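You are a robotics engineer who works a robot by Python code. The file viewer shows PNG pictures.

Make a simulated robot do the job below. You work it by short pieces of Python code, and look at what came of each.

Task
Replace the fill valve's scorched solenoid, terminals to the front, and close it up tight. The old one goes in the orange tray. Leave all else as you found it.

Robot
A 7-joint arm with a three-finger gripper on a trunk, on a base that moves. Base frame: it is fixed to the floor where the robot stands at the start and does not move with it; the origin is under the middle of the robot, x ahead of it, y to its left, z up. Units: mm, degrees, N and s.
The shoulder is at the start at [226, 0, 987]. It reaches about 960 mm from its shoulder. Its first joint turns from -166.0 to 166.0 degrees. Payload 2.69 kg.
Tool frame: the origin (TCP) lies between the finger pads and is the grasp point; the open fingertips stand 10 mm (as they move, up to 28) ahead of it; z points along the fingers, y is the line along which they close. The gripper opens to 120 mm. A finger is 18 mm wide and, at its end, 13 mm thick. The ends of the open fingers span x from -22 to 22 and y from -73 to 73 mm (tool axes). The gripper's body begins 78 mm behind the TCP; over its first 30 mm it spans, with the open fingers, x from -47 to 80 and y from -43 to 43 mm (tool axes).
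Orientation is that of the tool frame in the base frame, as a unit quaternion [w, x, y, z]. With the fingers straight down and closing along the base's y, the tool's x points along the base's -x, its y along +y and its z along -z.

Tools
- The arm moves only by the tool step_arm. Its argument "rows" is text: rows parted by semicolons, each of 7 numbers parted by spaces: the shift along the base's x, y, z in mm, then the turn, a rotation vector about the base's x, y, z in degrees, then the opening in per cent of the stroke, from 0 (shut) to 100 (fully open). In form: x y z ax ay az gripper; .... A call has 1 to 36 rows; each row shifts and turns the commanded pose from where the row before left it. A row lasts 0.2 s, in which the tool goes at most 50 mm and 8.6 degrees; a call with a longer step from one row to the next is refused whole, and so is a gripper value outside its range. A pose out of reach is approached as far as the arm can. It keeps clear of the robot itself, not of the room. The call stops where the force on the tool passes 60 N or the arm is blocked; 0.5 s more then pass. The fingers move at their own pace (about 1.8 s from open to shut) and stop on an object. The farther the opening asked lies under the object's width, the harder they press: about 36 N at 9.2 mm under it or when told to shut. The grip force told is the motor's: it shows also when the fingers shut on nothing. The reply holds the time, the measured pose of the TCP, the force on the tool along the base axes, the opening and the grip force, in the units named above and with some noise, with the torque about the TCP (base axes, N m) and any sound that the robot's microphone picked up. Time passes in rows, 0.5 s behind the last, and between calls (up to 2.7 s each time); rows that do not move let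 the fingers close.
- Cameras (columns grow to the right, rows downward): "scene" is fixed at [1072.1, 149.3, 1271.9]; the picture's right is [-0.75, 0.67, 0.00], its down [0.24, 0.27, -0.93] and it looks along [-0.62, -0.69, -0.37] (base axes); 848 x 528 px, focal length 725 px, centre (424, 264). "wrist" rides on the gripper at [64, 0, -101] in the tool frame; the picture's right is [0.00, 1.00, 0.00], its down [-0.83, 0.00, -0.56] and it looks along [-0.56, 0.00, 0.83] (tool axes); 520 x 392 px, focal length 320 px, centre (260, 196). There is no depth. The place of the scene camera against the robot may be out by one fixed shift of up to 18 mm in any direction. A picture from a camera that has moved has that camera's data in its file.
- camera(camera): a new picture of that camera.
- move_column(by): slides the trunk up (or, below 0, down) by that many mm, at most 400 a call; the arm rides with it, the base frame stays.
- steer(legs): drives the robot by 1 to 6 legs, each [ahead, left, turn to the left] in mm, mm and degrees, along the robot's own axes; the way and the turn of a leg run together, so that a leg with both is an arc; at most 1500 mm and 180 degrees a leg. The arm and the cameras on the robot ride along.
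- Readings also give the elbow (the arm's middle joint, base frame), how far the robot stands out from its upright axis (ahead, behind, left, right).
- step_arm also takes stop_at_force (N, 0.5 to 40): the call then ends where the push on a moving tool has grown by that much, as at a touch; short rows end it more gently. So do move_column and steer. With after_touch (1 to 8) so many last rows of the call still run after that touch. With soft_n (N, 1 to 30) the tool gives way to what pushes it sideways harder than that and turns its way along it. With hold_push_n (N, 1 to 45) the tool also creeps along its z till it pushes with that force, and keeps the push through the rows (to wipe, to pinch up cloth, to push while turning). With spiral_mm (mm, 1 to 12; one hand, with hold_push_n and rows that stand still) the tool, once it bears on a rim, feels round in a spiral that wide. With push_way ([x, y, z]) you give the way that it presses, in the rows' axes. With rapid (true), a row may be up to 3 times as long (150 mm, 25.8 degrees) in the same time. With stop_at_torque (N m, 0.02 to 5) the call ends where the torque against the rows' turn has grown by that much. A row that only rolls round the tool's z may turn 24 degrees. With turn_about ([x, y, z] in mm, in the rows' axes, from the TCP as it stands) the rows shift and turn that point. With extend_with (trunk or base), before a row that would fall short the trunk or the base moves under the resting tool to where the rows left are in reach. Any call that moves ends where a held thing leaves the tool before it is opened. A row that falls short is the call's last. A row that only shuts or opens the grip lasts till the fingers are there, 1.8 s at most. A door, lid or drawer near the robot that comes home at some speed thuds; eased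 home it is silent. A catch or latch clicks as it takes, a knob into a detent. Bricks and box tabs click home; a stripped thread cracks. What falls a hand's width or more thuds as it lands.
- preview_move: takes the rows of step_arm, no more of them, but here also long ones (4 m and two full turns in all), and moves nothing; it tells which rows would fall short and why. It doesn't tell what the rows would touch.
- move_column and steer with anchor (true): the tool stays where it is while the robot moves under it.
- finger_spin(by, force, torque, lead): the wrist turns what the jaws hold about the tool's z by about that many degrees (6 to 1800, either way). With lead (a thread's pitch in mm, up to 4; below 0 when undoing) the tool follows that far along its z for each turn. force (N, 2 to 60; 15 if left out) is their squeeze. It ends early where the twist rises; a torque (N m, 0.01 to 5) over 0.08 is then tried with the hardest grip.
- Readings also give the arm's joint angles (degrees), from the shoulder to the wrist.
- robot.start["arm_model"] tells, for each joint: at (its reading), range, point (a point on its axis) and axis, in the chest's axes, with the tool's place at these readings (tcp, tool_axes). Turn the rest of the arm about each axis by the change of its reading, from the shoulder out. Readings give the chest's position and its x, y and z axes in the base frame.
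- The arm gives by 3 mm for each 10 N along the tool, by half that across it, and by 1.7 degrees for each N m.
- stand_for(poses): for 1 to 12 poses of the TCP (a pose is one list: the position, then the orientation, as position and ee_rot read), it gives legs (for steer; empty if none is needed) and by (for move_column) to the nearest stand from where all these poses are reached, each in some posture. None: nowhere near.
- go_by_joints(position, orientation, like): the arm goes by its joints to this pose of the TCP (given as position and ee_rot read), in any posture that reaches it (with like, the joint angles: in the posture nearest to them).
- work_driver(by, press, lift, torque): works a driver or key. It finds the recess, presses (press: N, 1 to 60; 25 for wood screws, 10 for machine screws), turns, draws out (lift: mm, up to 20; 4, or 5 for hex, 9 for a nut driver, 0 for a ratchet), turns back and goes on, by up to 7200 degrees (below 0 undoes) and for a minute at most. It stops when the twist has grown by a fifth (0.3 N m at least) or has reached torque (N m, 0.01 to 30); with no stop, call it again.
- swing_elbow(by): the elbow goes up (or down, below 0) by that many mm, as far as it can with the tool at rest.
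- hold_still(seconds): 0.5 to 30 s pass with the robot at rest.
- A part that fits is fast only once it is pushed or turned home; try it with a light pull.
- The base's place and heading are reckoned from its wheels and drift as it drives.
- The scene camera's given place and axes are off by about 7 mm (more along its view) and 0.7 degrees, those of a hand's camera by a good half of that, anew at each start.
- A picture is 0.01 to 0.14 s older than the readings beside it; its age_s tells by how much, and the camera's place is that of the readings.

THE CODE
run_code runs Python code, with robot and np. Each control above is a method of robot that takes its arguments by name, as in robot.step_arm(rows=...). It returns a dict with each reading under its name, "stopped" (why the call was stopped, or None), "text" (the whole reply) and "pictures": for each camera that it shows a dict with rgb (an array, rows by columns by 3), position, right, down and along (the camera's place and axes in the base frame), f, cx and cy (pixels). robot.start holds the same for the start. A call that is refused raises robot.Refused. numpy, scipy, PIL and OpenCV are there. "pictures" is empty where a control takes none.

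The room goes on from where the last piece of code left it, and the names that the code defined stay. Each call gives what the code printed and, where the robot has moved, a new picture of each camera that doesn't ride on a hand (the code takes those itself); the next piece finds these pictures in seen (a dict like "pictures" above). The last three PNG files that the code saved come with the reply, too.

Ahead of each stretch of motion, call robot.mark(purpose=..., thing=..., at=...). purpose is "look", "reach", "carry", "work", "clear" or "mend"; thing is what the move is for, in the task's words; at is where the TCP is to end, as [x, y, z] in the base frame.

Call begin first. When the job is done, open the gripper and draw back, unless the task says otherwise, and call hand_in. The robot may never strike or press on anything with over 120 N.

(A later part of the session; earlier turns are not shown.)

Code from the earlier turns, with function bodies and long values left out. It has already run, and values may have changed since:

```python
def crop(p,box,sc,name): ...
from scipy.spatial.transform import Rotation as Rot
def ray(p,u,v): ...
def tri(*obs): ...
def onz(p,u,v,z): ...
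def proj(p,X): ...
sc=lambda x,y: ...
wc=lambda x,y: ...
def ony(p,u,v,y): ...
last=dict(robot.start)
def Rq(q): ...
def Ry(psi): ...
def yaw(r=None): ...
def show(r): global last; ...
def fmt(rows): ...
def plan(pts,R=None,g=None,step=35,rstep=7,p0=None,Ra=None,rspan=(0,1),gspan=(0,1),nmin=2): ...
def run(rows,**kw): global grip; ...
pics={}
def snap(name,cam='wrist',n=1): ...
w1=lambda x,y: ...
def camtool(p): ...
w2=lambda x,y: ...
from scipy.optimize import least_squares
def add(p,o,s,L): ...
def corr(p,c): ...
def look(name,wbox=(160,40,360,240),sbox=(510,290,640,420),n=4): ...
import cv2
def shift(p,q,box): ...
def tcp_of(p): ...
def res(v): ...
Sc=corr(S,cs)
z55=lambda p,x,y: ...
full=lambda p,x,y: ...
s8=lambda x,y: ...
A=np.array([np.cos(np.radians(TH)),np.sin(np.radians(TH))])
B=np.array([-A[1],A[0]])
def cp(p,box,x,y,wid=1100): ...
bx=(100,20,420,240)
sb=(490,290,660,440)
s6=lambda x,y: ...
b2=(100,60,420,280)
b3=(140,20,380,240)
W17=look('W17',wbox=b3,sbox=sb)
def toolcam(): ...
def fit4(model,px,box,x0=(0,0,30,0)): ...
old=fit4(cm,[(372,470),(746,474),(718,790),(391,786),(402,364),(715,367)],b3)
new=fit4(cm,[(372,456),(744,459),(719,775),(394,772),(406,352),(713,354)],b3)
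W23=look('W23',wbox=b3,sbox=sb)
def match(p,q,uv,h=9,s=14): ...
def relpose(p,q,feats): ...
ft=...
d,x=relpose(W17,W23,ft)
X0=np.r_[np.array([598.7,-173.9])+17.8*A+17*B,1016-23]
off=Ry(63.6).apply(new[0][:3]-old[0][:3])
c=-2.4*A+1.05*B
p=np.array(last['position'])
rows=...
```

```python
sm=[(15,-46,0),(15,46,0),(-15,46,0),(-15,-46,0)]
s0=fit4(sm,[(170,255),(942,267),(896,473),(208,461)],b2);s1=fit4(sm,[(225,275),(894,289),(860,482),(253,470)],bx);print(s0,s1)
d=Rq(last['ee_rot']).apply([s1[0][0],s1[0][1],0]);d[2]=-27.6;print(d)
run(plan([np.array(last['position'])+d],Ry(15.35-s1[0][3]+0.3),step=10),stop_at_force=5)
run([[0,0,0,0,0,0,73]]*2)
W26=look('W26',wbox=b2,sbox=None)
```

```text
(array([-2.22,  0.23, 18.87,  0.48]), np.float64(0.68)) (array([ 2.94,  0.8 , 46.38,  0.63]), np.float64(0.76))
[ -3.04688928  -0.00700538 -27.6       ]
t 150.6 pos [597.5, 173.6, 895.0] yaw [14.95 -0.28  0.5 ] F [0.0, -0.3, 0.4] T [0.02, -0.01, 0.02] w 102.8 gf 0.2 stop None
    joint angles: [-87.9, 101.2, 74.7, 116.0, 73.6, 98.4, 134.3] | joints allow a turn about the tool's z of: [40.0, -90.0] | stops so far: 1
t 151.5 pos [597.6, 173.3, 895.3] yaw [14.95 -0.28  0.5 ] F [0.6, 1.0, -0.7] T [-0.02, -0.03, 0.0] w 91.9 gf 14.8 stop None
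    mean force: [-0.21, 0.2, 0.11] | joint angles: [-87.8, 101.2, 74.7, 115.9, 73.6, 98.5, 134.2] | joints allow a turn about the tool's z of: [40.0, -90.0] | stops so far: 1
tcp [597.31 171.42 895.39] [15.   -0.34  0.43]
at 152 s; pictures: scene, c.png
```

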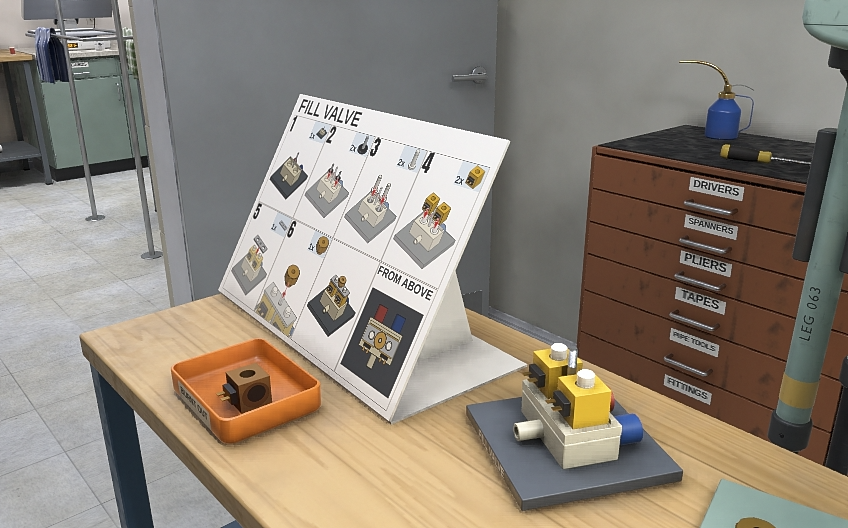

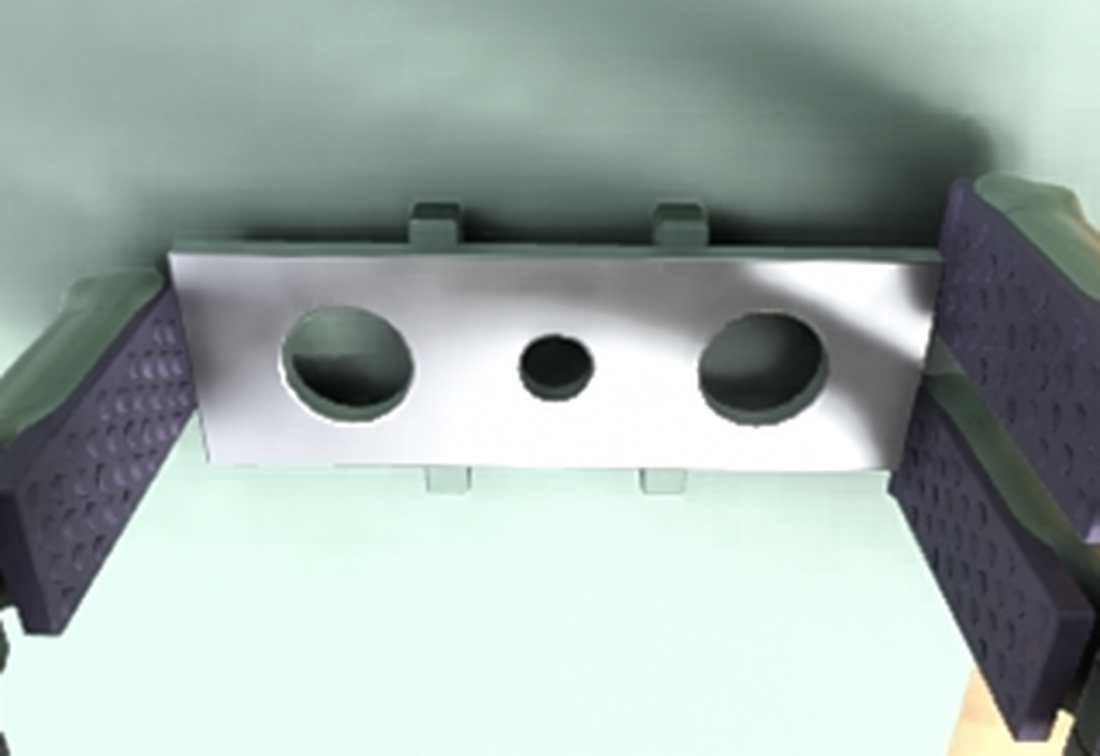

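```python
s2=fit4(sm,[(168,254),(942,264),(897,472),(206,463)],b2);print(s2)
Rt=Rot.from_euler('z',-39.7,degrees=True)*Rq(last['ee_rot'])
T=np.array([588.6,-196.3])-Rt.apply(s2[0][:3])[:2];print(T)
p=np.array(last['position'])
robot.mark(purpose='carry',thing="fill valve's retaining strap",at=[*T,962.5])
run(plan([[p[0],p[1]-8,925],[594,20,1005],[588,-140,1036],[*T,1033]],Rt,step=35,rspan=(0.08,0.92)));print(last['elbow'])
W27=look('W27',wbox=bx,sbox=(490,260,660,430))
```

```text
(array([-1.89,  0.11, 18.46,  0.28]), np.float64(0.5))
[ 586.66493227 -195.64702206]
t 155.2 pos [586.4, -194.0, 1032.0] yaw [-24.82  -0.5    0.13] F [-0.4, 0.3, -0.3] T [-0.01, 0.0, 0.0] w 91.9 gf 14.4 stop None
    joint angles: [-37.3, 116.3, 64.2, 107.3, 56.8, 104.0, 124.6] | joints allow a turn about the tool's z of: [50.0, -300.0] | stops so far: 1
[496.9, 140.5, 1162.2]
tcp [ 585.77 -193.99 1031.12] [-24.86  -0.57   0.12]
at 155 s; pictures: scene, c.png, b.png
```

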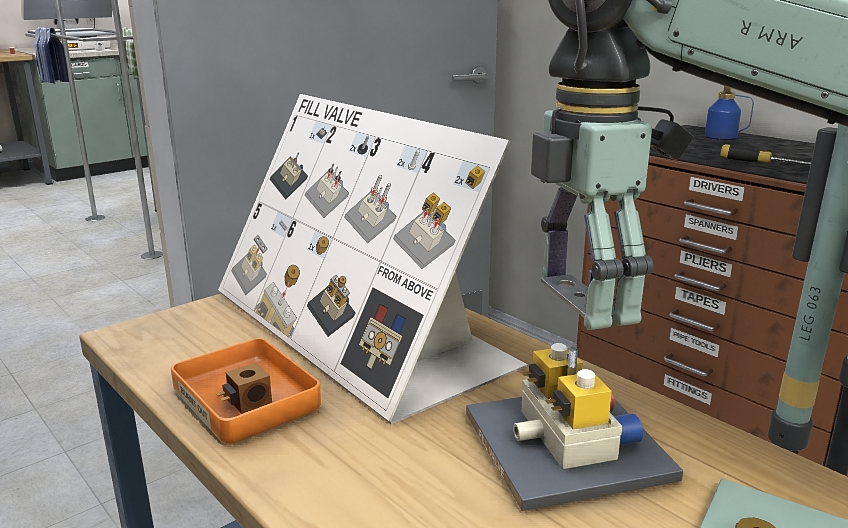

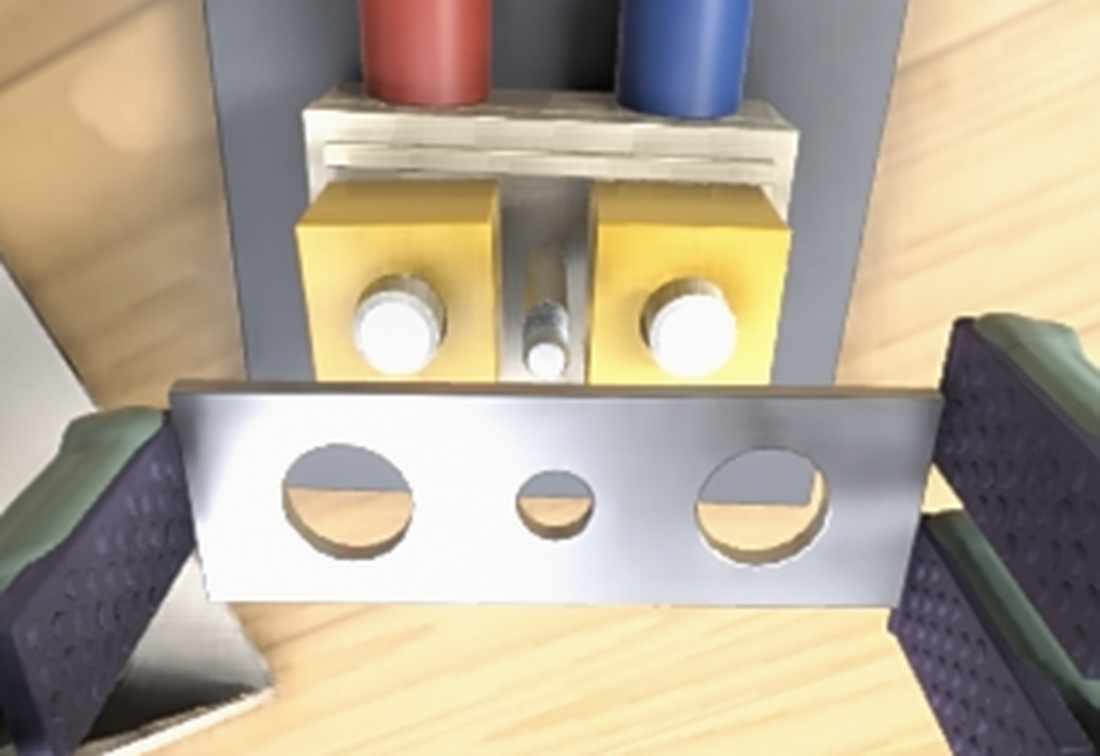

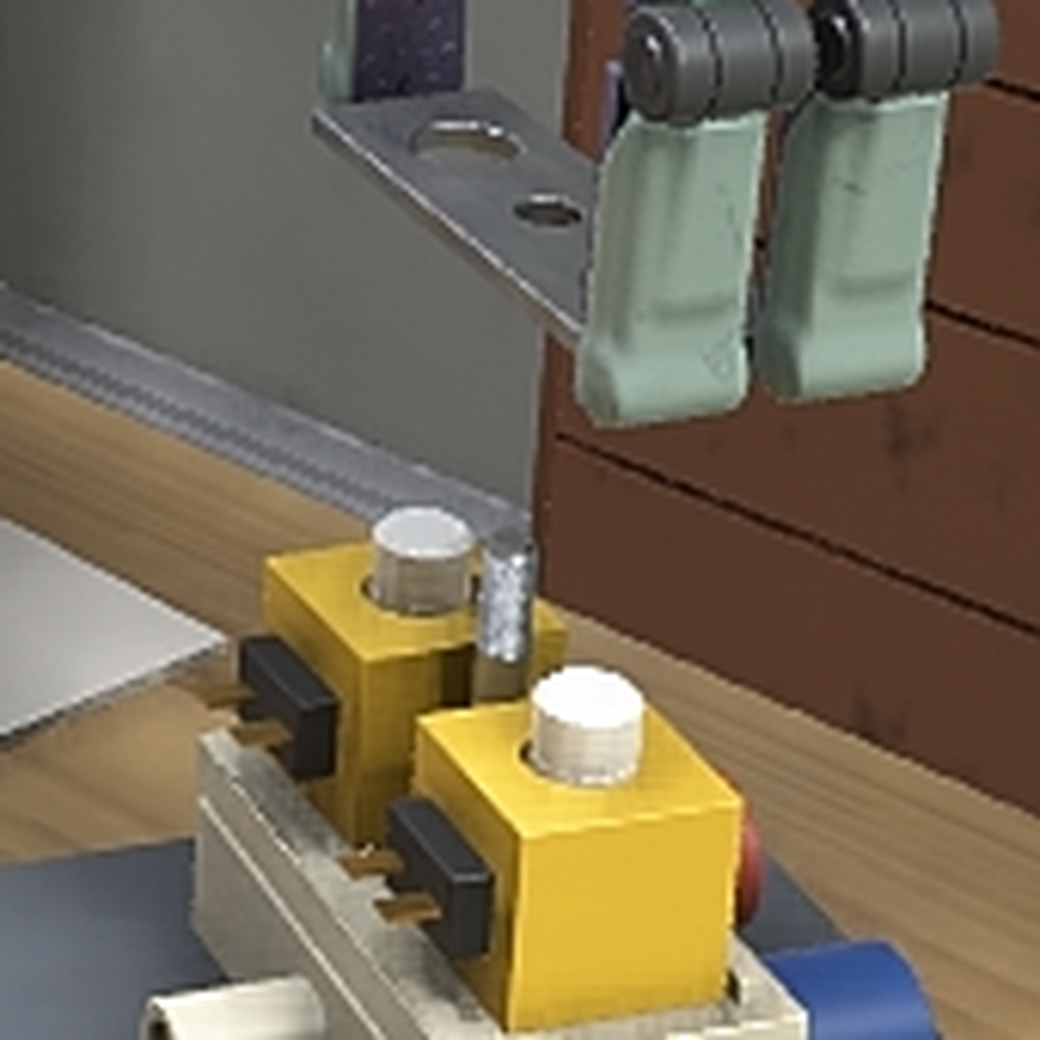

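```python
sb2=(490,260,660,430);s7=lambda x,y:cp(Sc,sb2,x,y,1040)
hole=tri(cp(W27,bx,555,505),s7(548,210));h2=tri(cp(W27,bx,347,502),s7(466,142))
stud=tri(cp(W27,bx,546,361),s7(508,541));ta=tri(cp(W27,bx,693,335),s7(587,695));tb=tri(cp(W27,bx,396,335),s7(422,532))
print(hole,h2);print(stud,ta,tb)
print('by hand cam only',W27['tcp']+Rq(W27['q']).apply(s2[0][:3]),onz(*cp(W27,bx,546,361),962.5),onz(*cp(W27,bx,693,335),951.5),onz(*cp(W27,bx,396,335),951.5))
d=ta[0]-tb[0];print(np.degrees(np.arctan2(d[1],d[0])),np.linalg.norm(d));d=hole[0]-h2[0];print(np.degrees(np.arctan2(d[1],d[0])))
crop(pics['W27'],(190,85,330,140),8,'a.png')
```

```text
(array([ 586.8, -194.7, 1015.2]), [1.0, 1.0]) (array([ 575.7, -217.9, 1015.3]), [1.0, 1.0])
(array([ 588.2, -196.3,  963.3]), [0.7, 0.7]) (array([ 598.7, -173.3,  951.7]), [0.8, 0.8]) (array([ 577.4, -219.7,  951.9]), [0.7, 0.7])
by hand cam only [ 587.71585022 -194.6405498  1012.68088397] [ 588.1 -195.8  962.5] [ 598.3 -172.6  951.5] [ 577.2 -219.2  951.5]
65.34242926515442 51.055753838328556
64.43129671942714
at 155 s; pictures: a.png
```

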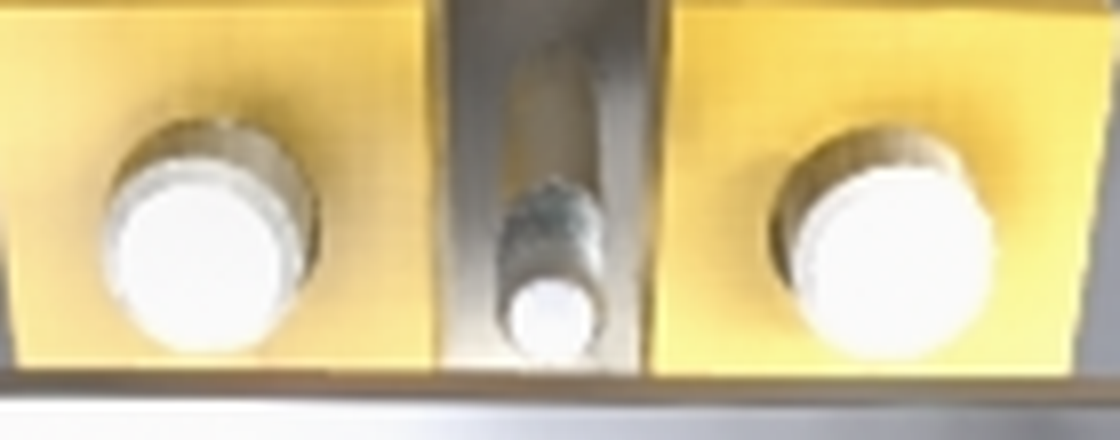

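```python
run(plan([np.array(last['position'])+[1.1,-1.6,-44]],Rot.from_euler('z',0.7,degrees=True)*Rq(last['ee_rot']),step=14))
W28=look('W28',wbox=b2,sbox=sb)
```

```text
t 156.5 pos [589.3, -195.5, 987.8] yaw [-23.9   -0.38   0.15] F [-0.4, -0.4, -0.7] T [-0.01, -0.02, 0.01] w 91.9 gf 14.0 stop None
    joint angles: [-37.4, 113.3, 67.9, 111.6, 60.3, 100.3, 122.5] | joints allow a turn about the tool's z of: [50.0, -300.0] | stops so far: 1
tcp [ 587.78 -197.24  988.86] [-23.78  -0.35   0.21]
at 156 s; pictures: scene, c.png, b.png
```

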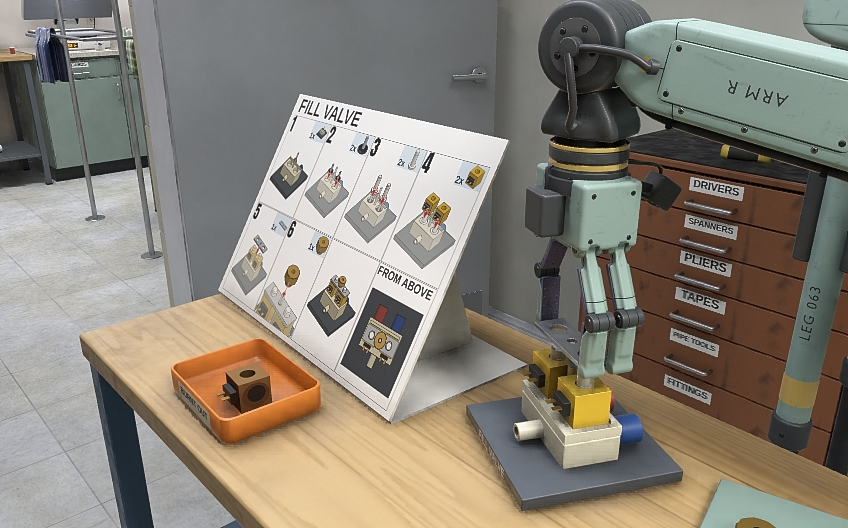

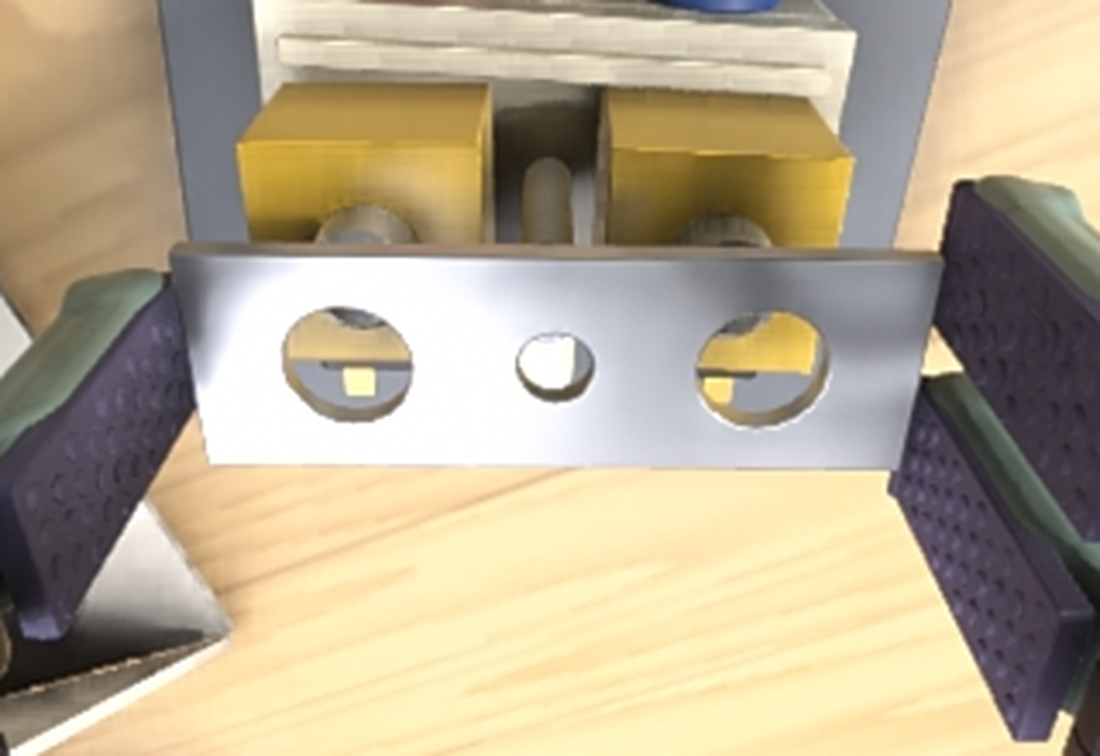

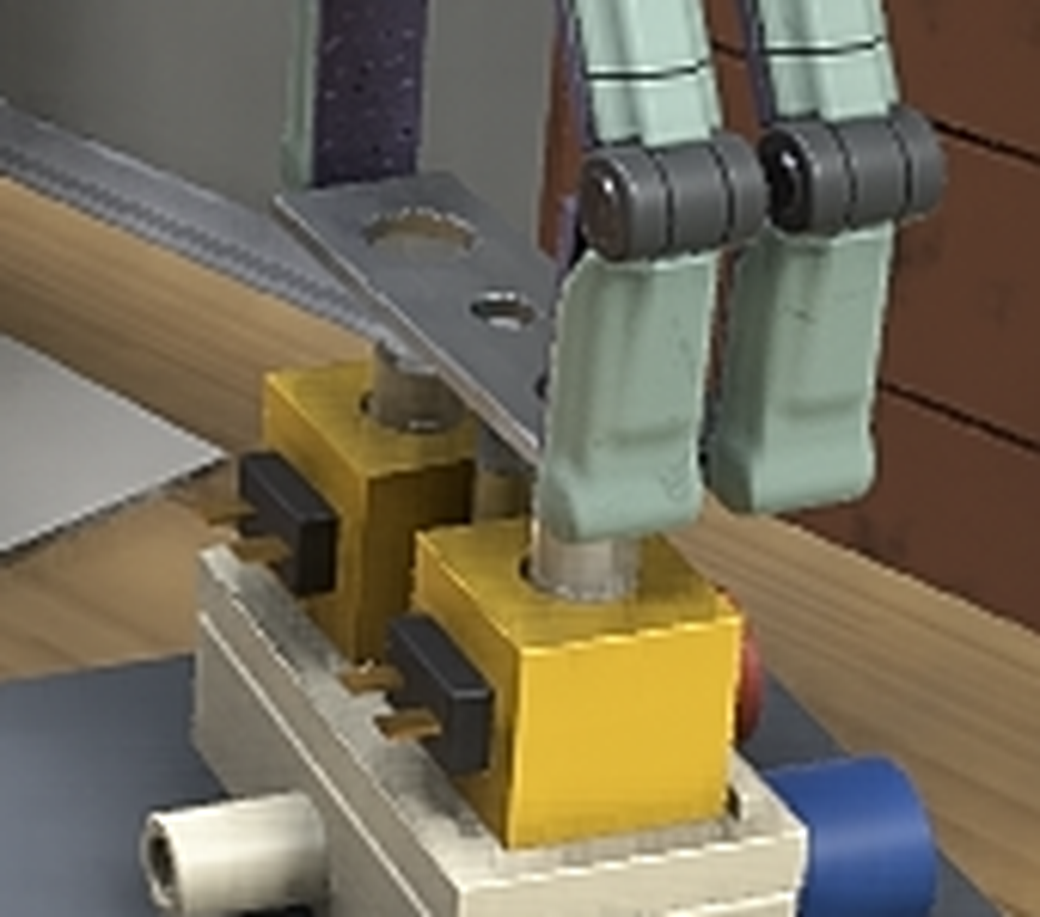

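```python
ft=[(cp(None,b2,x,y)[1:],z) for x,y,z in [(238,143,941),(480,142,941),(607,150,941),(853,158,941),(856,33,910),(279,37,913)]]
X=np.array([onz(*cp(W27,bx,x,y),z) for x,y,z in [(296,225,941),(491,222,941),(597,224,941),(792,230,941),(800,131,910),(327,144,913)]]);U=np.array([f[0] for f in ft])
def f(x):
    c=dict(W28);c['position']=W28['position']+x;return np.r_[(proj(c,X)-U).ravel()/.4,x/1.0]
o=least_squares(f,np.zeros(3));print(o.x.round(2),o.fun.round(1))
W28c=dict(W28);W28c['position']=W28['position']+o.x
hole=tri(cp(W28c,b2,555,367),s6(503,309));h2=tri(cp(W28c,b2,347,364),s6(420,234));print(hole,h2)
e=(stud[0]-hole[0])[:2];print(e,e@A,e@B);e=(tb[0]-h2[0])[:2];print(e,e@A,e@B)
```

```text
[ 1.47  1.93 -0.25] [-1.9 -0.8 -0.6  0.4  2.7 -1.5 -0.9  0.9 -0.4  0.2  1.7  1.   1.5  1.9 -0.3]
(array([ 590.5, -196. ,  971.8]), [0.8, 0.8]) (array([ 579.9, -219.7,  971.7]), [0.8, 0.8])
[-2.3 -0.3] -1.299769138113307 1.921093487472171
[-2.5  0. ] -1.1213480350459872 2.2344078822584077
at 156 s; pictures: none, as the robot has not moved
```

```python
c=-1.05*A+1.8*B
rows=[[*c,-0.5,0,0,0,73]]+[[0,0,-2,0,0,0,73]]*11+[[0,0,-1,0,0,0,73]]*7
run(rows,stop_at_force=3)
W29=look('W29',wbox=b2,sbox=sb)
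```

```text
t 159.8 pos [585.9, -193.7, 966.1] yaw [-23.9   -0.38   0.15] F [0.3, -1.2, 0.0] T [0.01, -0.01, -0.02] w 91.9 gf 14.2 stop stopped in row 14: the force on the tool changed by as much as was asked; the commanded pose now lies on the row's line, as far along as the tool got
    joint angles: [-37.9, 111.7, 69.5, 114.4, 62.0, 98.4, 121.4] | joints allow a turn about the tool's z of: [50.0, -300.0] | stops so far: 1 | stopped in row 14: the force on the tool changed by as much as was asked; the commanded pose now lies on the row's line, as far along as the tool got
tcp [ 584.83 -195.19  967.03] [-23.89  -0.41   0.19]
at 160 s; pictures: scene, c.png, b.png
```

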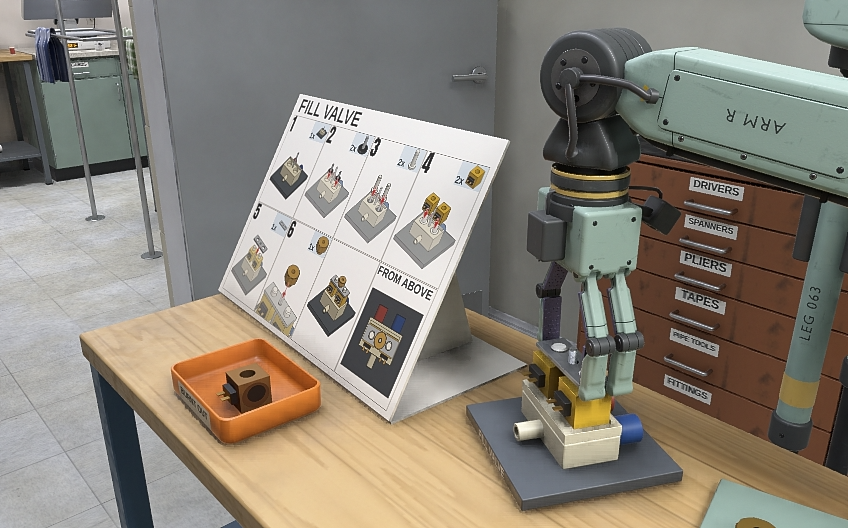

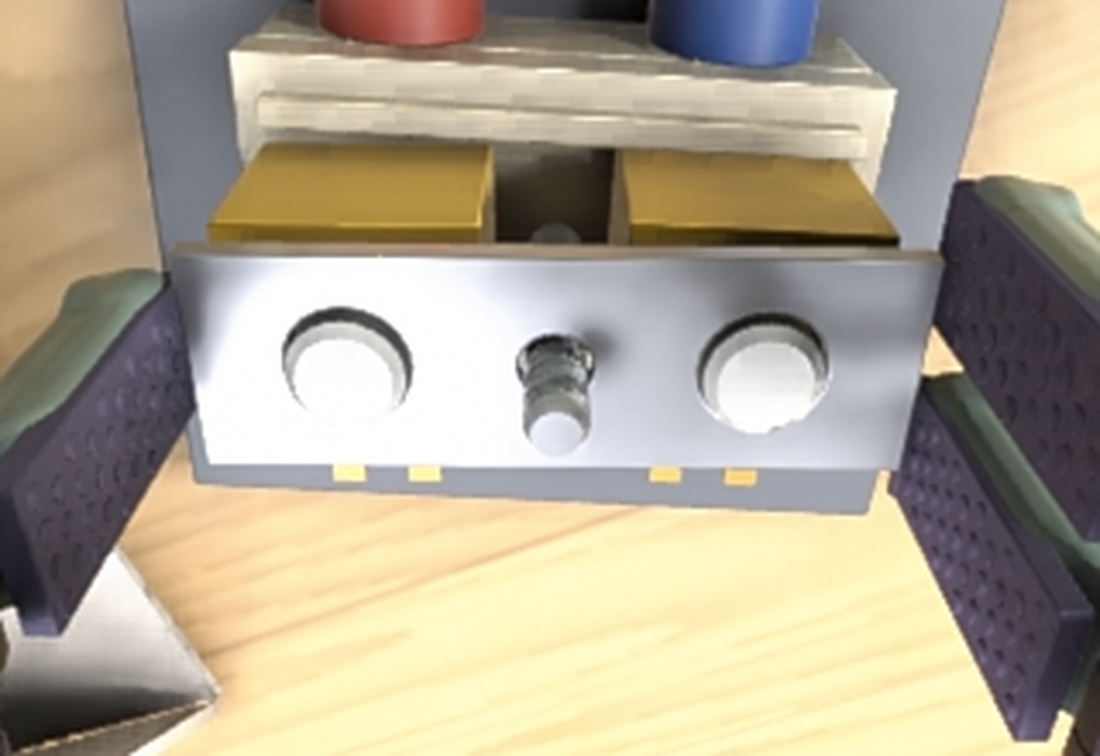

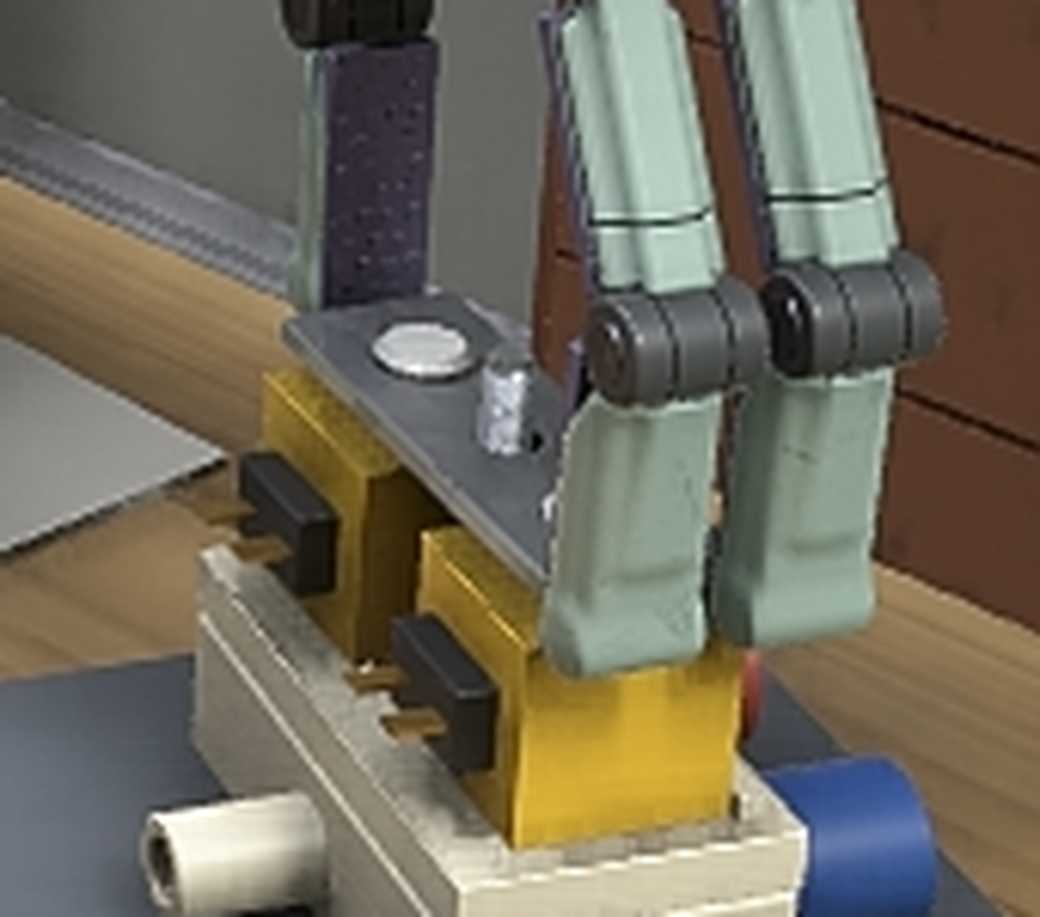

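```python
c=-0.9*B
run([[*c,0,0,0,-0.5,73]]+[[0,0,-1,0,0,0,73]]*8,stop_at_force=4)
W30=look('W30',wbox=b2,sbox=sb)
```

```text
t 162.0 pos [586.4, -195.9, 962.5] yaw [-24.49  -0.47   0.01] F [-0.9, -0.2, 0.1] T [-0.02, 0.0, 0.06] w 91.9 gf 14.4 stop stopped in row 8: the force on the tool changed by as much as was asked; the commanded pose now lies on the row's line, as far along as the tool got
    joint angles: [-37.7, 111.3, 69.8, 114.6, 62.5, 98.1, 121.8] | joints allow a turn about the tool's z of: [50.0, -300.0] | stops so far: 1 | stopped in row 8: the force on the tool changed by as much as was asked; the commanded pose now lies on the row's line, as far along as the tool got
tcp [ 586.81 -196.14  962.47] [-24.44  -0.43   0.14]
at 162 s; pictures: scene, c.png, b.png
```

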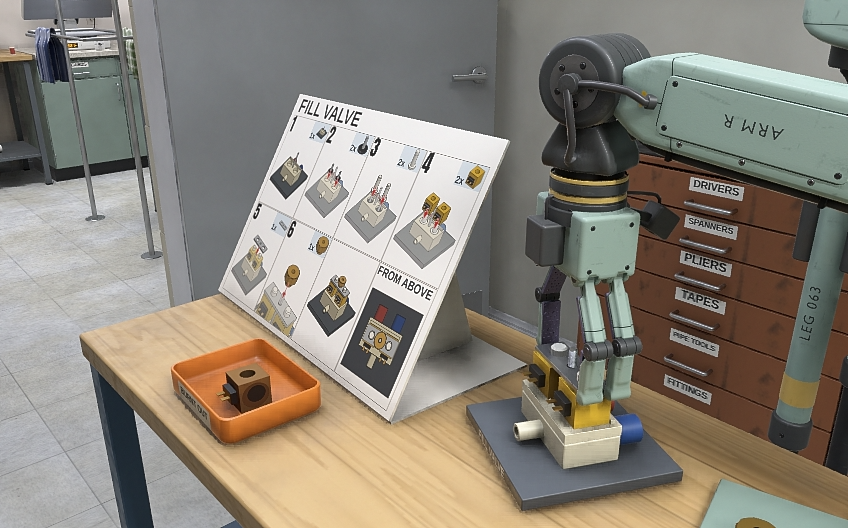

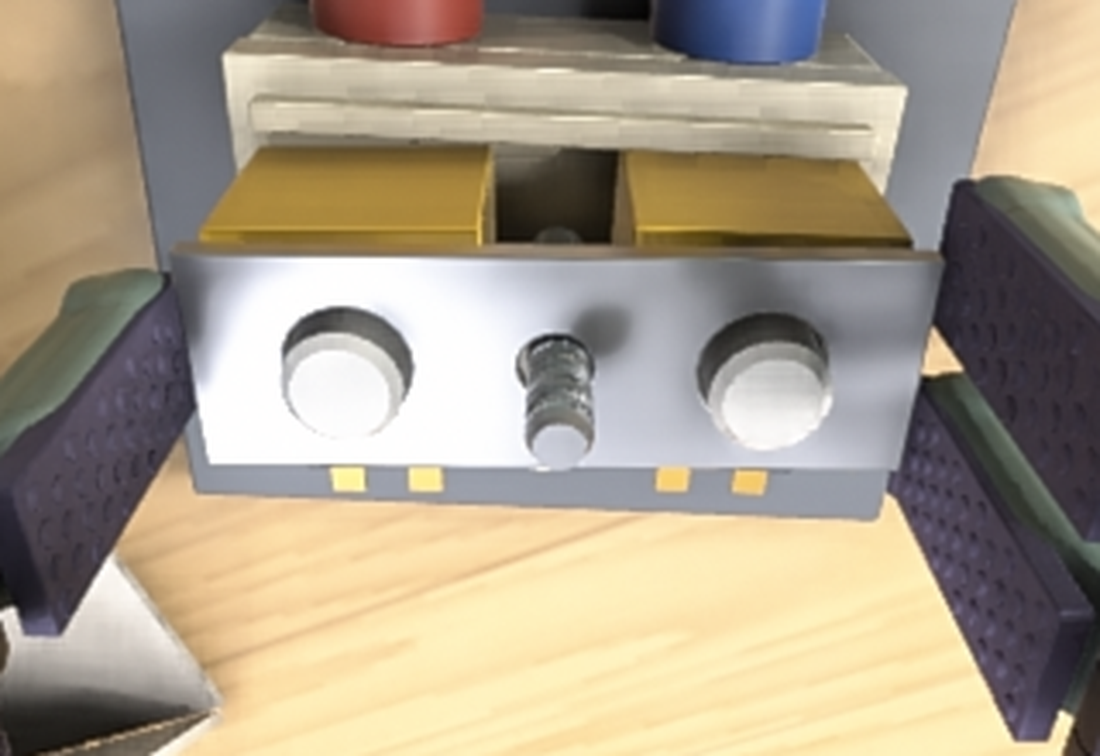

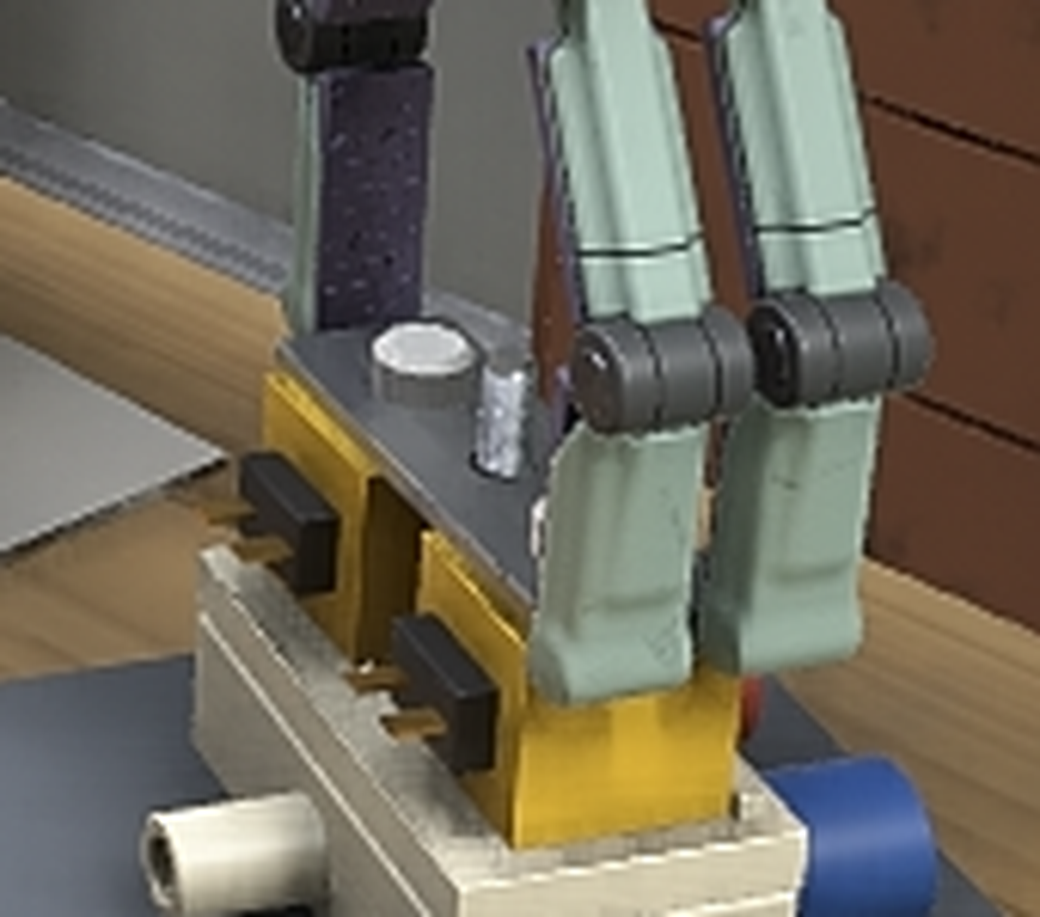

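```python
p=np.array(last['position'])
robot.mark(purpose='clear',thing="fill valve's retaining strap",at=[587,-194,997])
run([[0,0,0,0,0,0,84]]);last['position']=list(p)
rows=plan([[p[0],p[1]+1.5,995],[594,-110,1002],[599,-25,965],[599.5,-10.5,932]],Ry(66),g=37,step=28,rstep=8,rspan=(0.15,0.98),gspan=(0.25,0.9))
print(len(rows),robot.preview_move(rows=fmt(rows))['text'])
robot.mark(purpose='reach',thing="fill valve's thumb nut",at=[599.5,-10.5,904])
run(rows);print(last['elbow'])
W31=look('W31',wbox=b3,sbox=sb)
```

```text
t 162.5 pos [586.3, -195.9, 962.5] yaw [-24.49  -0.45  -0.1 ] F [-0.5, -0.3, -1.3] T [-0.03, -0.02, -0.01] w 100.7 gf 0.0 stop None
    mean force: [0.15, -0.07, -0.04] | joint angles: [-37.7, 111.3, 69.8, 114.6, 62.5, 98.1, 121.8] | joints allow a turn about the tool's z of: [50.0, -300.0] | stops so far: 1
18 every row is in reach
t 166.6 pos [598.7, -10.8, 932.2] yaw [66.01  0.29 -0.19] F [-1.1, 0.7, -0.5] T [-0.01, -0.02, -0.03] w 44.8 gf 0.2 stop None
    joint angles: [-68.6, 110.3, 71.2, 121.2, 62.7, 94.5, 57.0] | joints allow a turn about the tool's z of: [120.0, -50.0] | stops so far: 1
[380.4, 271.1, 1121.4]
tcp [599.56 -12.45 933.19] [65.96  0.18 -0.23]
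at 167 s; pictures: scene, c.png, b.png
```

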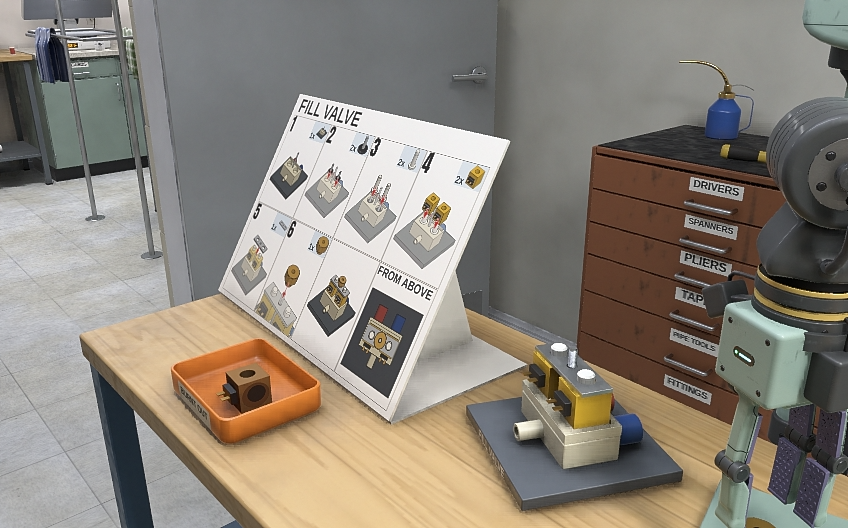

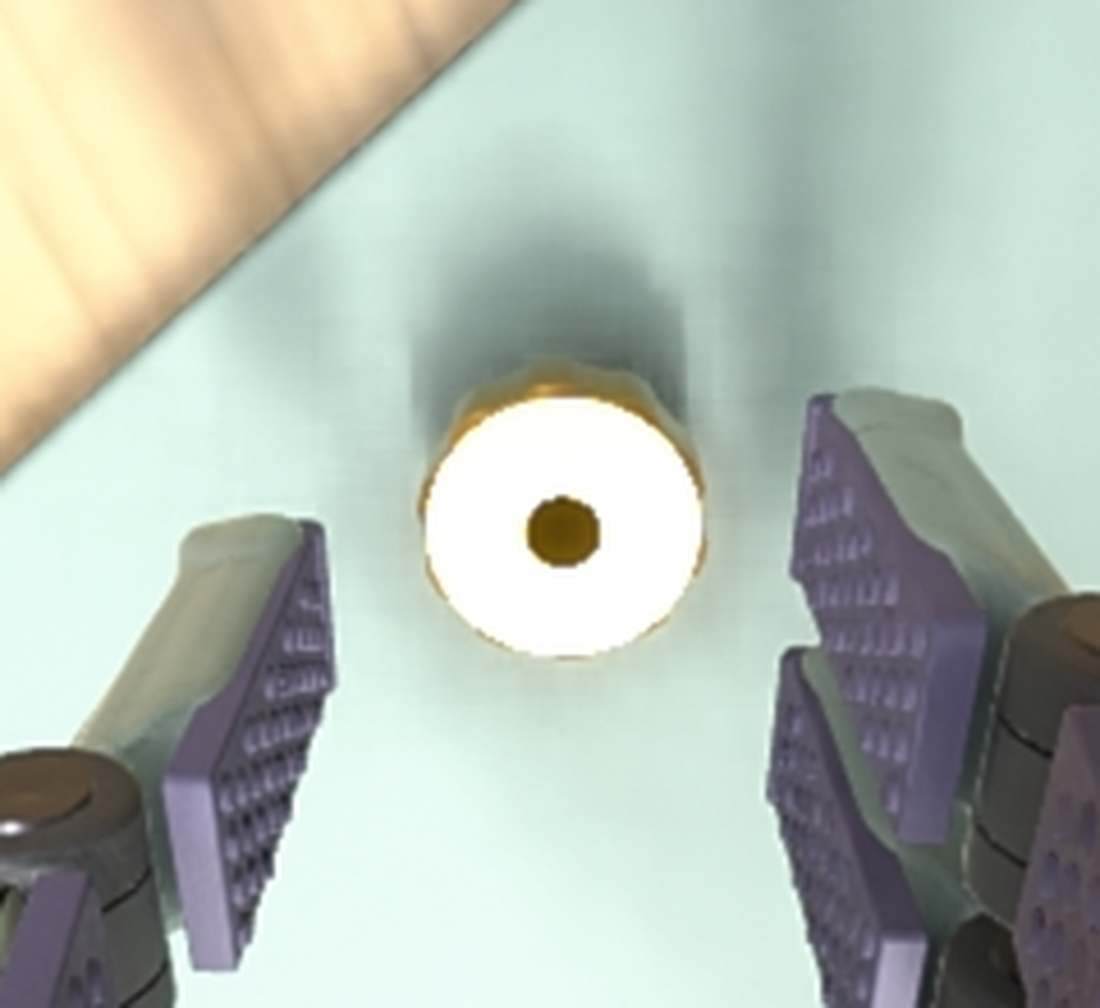

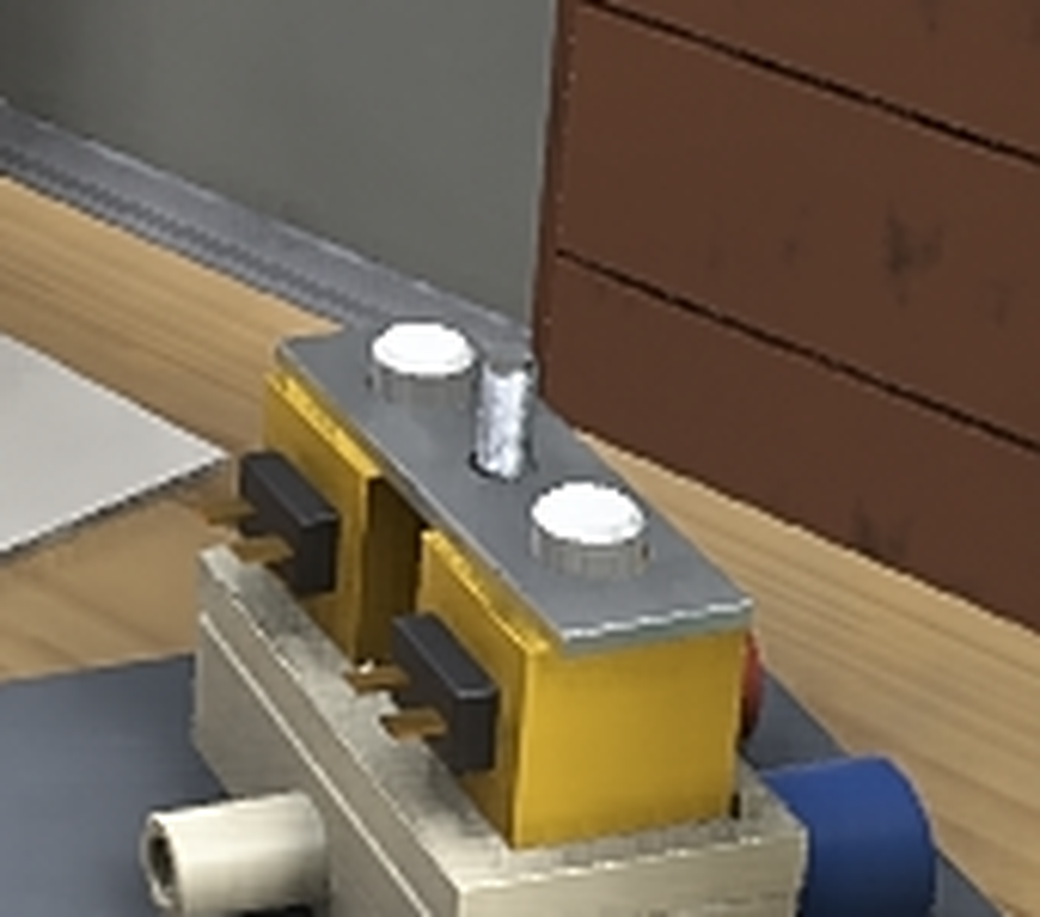

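```python
n=onz(*cp(W31,b3,563,532),886.0);print(n)
run(plan([[n[0],n[1],904.6]],Ry(61),step=10),stop_at_force=5)
run([[0,0,0,0,0,0,20]]*2)
W32=look('W32',sbox=None)
```

```text
[598.4 -12.5 886. ]
t 168.1 pos [598.8, -10.2, 903.7] yaw [61.08 -0.08  0.31] F [0.2, -0.4, 0.0] T [0.0, 0.03, -0.01] w 44.8 gf 0.1 stop None
    joint angles: [-68.5, 107.9, 73.9, 124.0, 66.5, 92.9, 60.3] | joints allow a turn about the tool's z of: [110.0, -70.0] | stops so far: 1
t 169.1 pos [598.8, -10.4, 903.7] yaw [61.08 -0.08  0.31] F [1.0, -0.5, -0.2] T [0.01, -0.02, -0.02] w 31.0 gf 21.7 stop None
    mean force: [0.14, -0.17, 0.04] | joint angles: [-68.4, 107.9, 74.0, 124.0, 66.6, 92.8, 60.3] | joints allow a turn about the tool's z of: [110.0, -70.0] | stops so far: 1
tcp [598.95 -11.61 904.06] [61.02 -0.14  0.29]
at 169 s; pictures: scene, c.png
```

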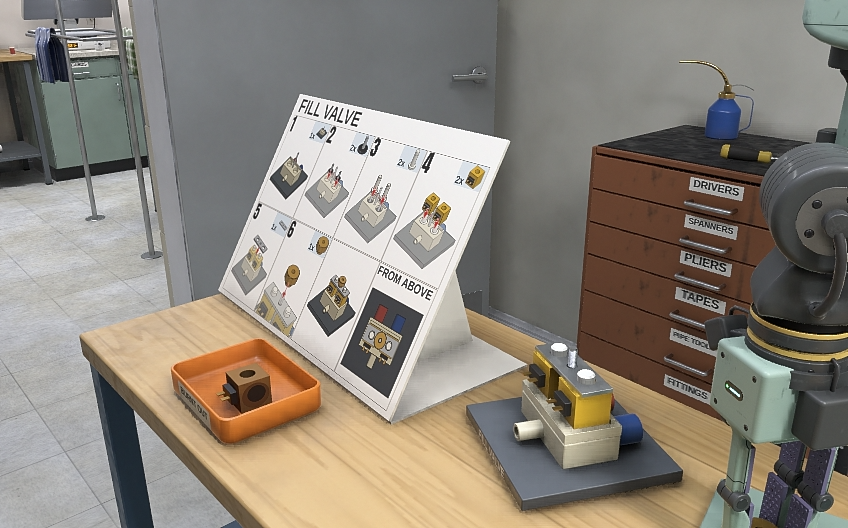

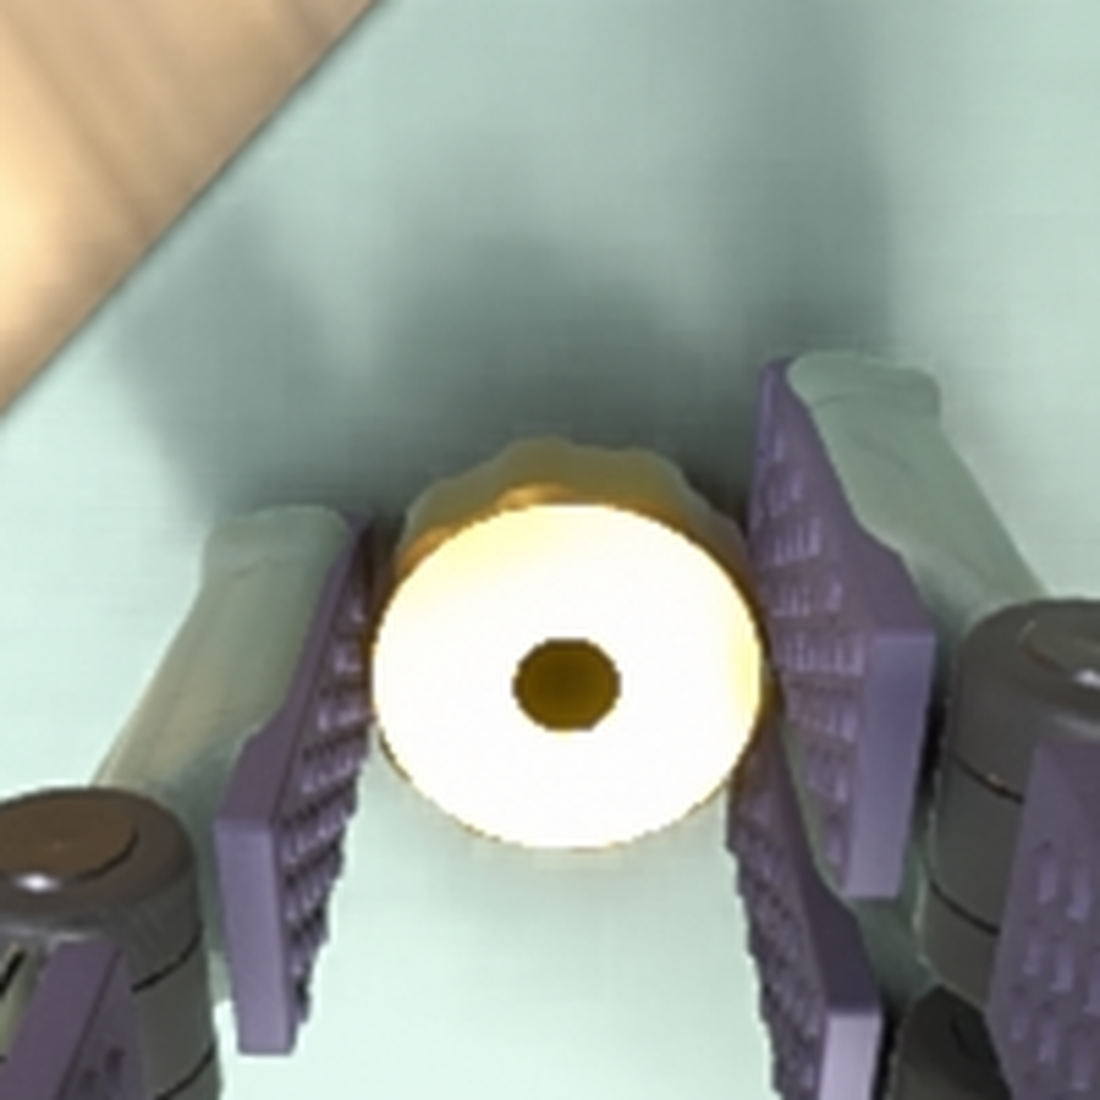

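```python
p=np.array(last['position'])
Rt=Rot.from_euler('z',95.4,degrees=True)*Rq(last['ee_rot'])
rows=plan([[p[0],p[1]-8,945],[594,-95,1010],[589.5,-170,1019],[588.6,-195.6,1012.5]],Rt,step=28,rstep=8,rspan=(0.05,0.97))
print(len(rows),robot.preview_move(rows=fmt(rows))['text'])
robot.mark(purpose='carry',thing="fill valve's thumb nut",at=[588.6,-195.6,988])
run(rows)
W33=look('W33')
```

```text
17 every row is in reach
t 172.8 pos [587.9, -194.5, 1011.1] yaw [156.46   0.14  -0.09] F [0.0, -0.7, -1.0] T [-0.03, 0.03, 0.01] w 31.0 gf 21.6 stop None
    joint angles: [-38.3, 116.4, 67.1, 109.1, 56.9, 100.4, -55.8] | joints allow a turn about the tool's z of: [230.0, -120.0] | stops so far: 1
tcp [ 589.3  -195.36 1010.86] [156.36   0.04  -0.18]
at 173 s; pictures: scene, c.png, b.png
```

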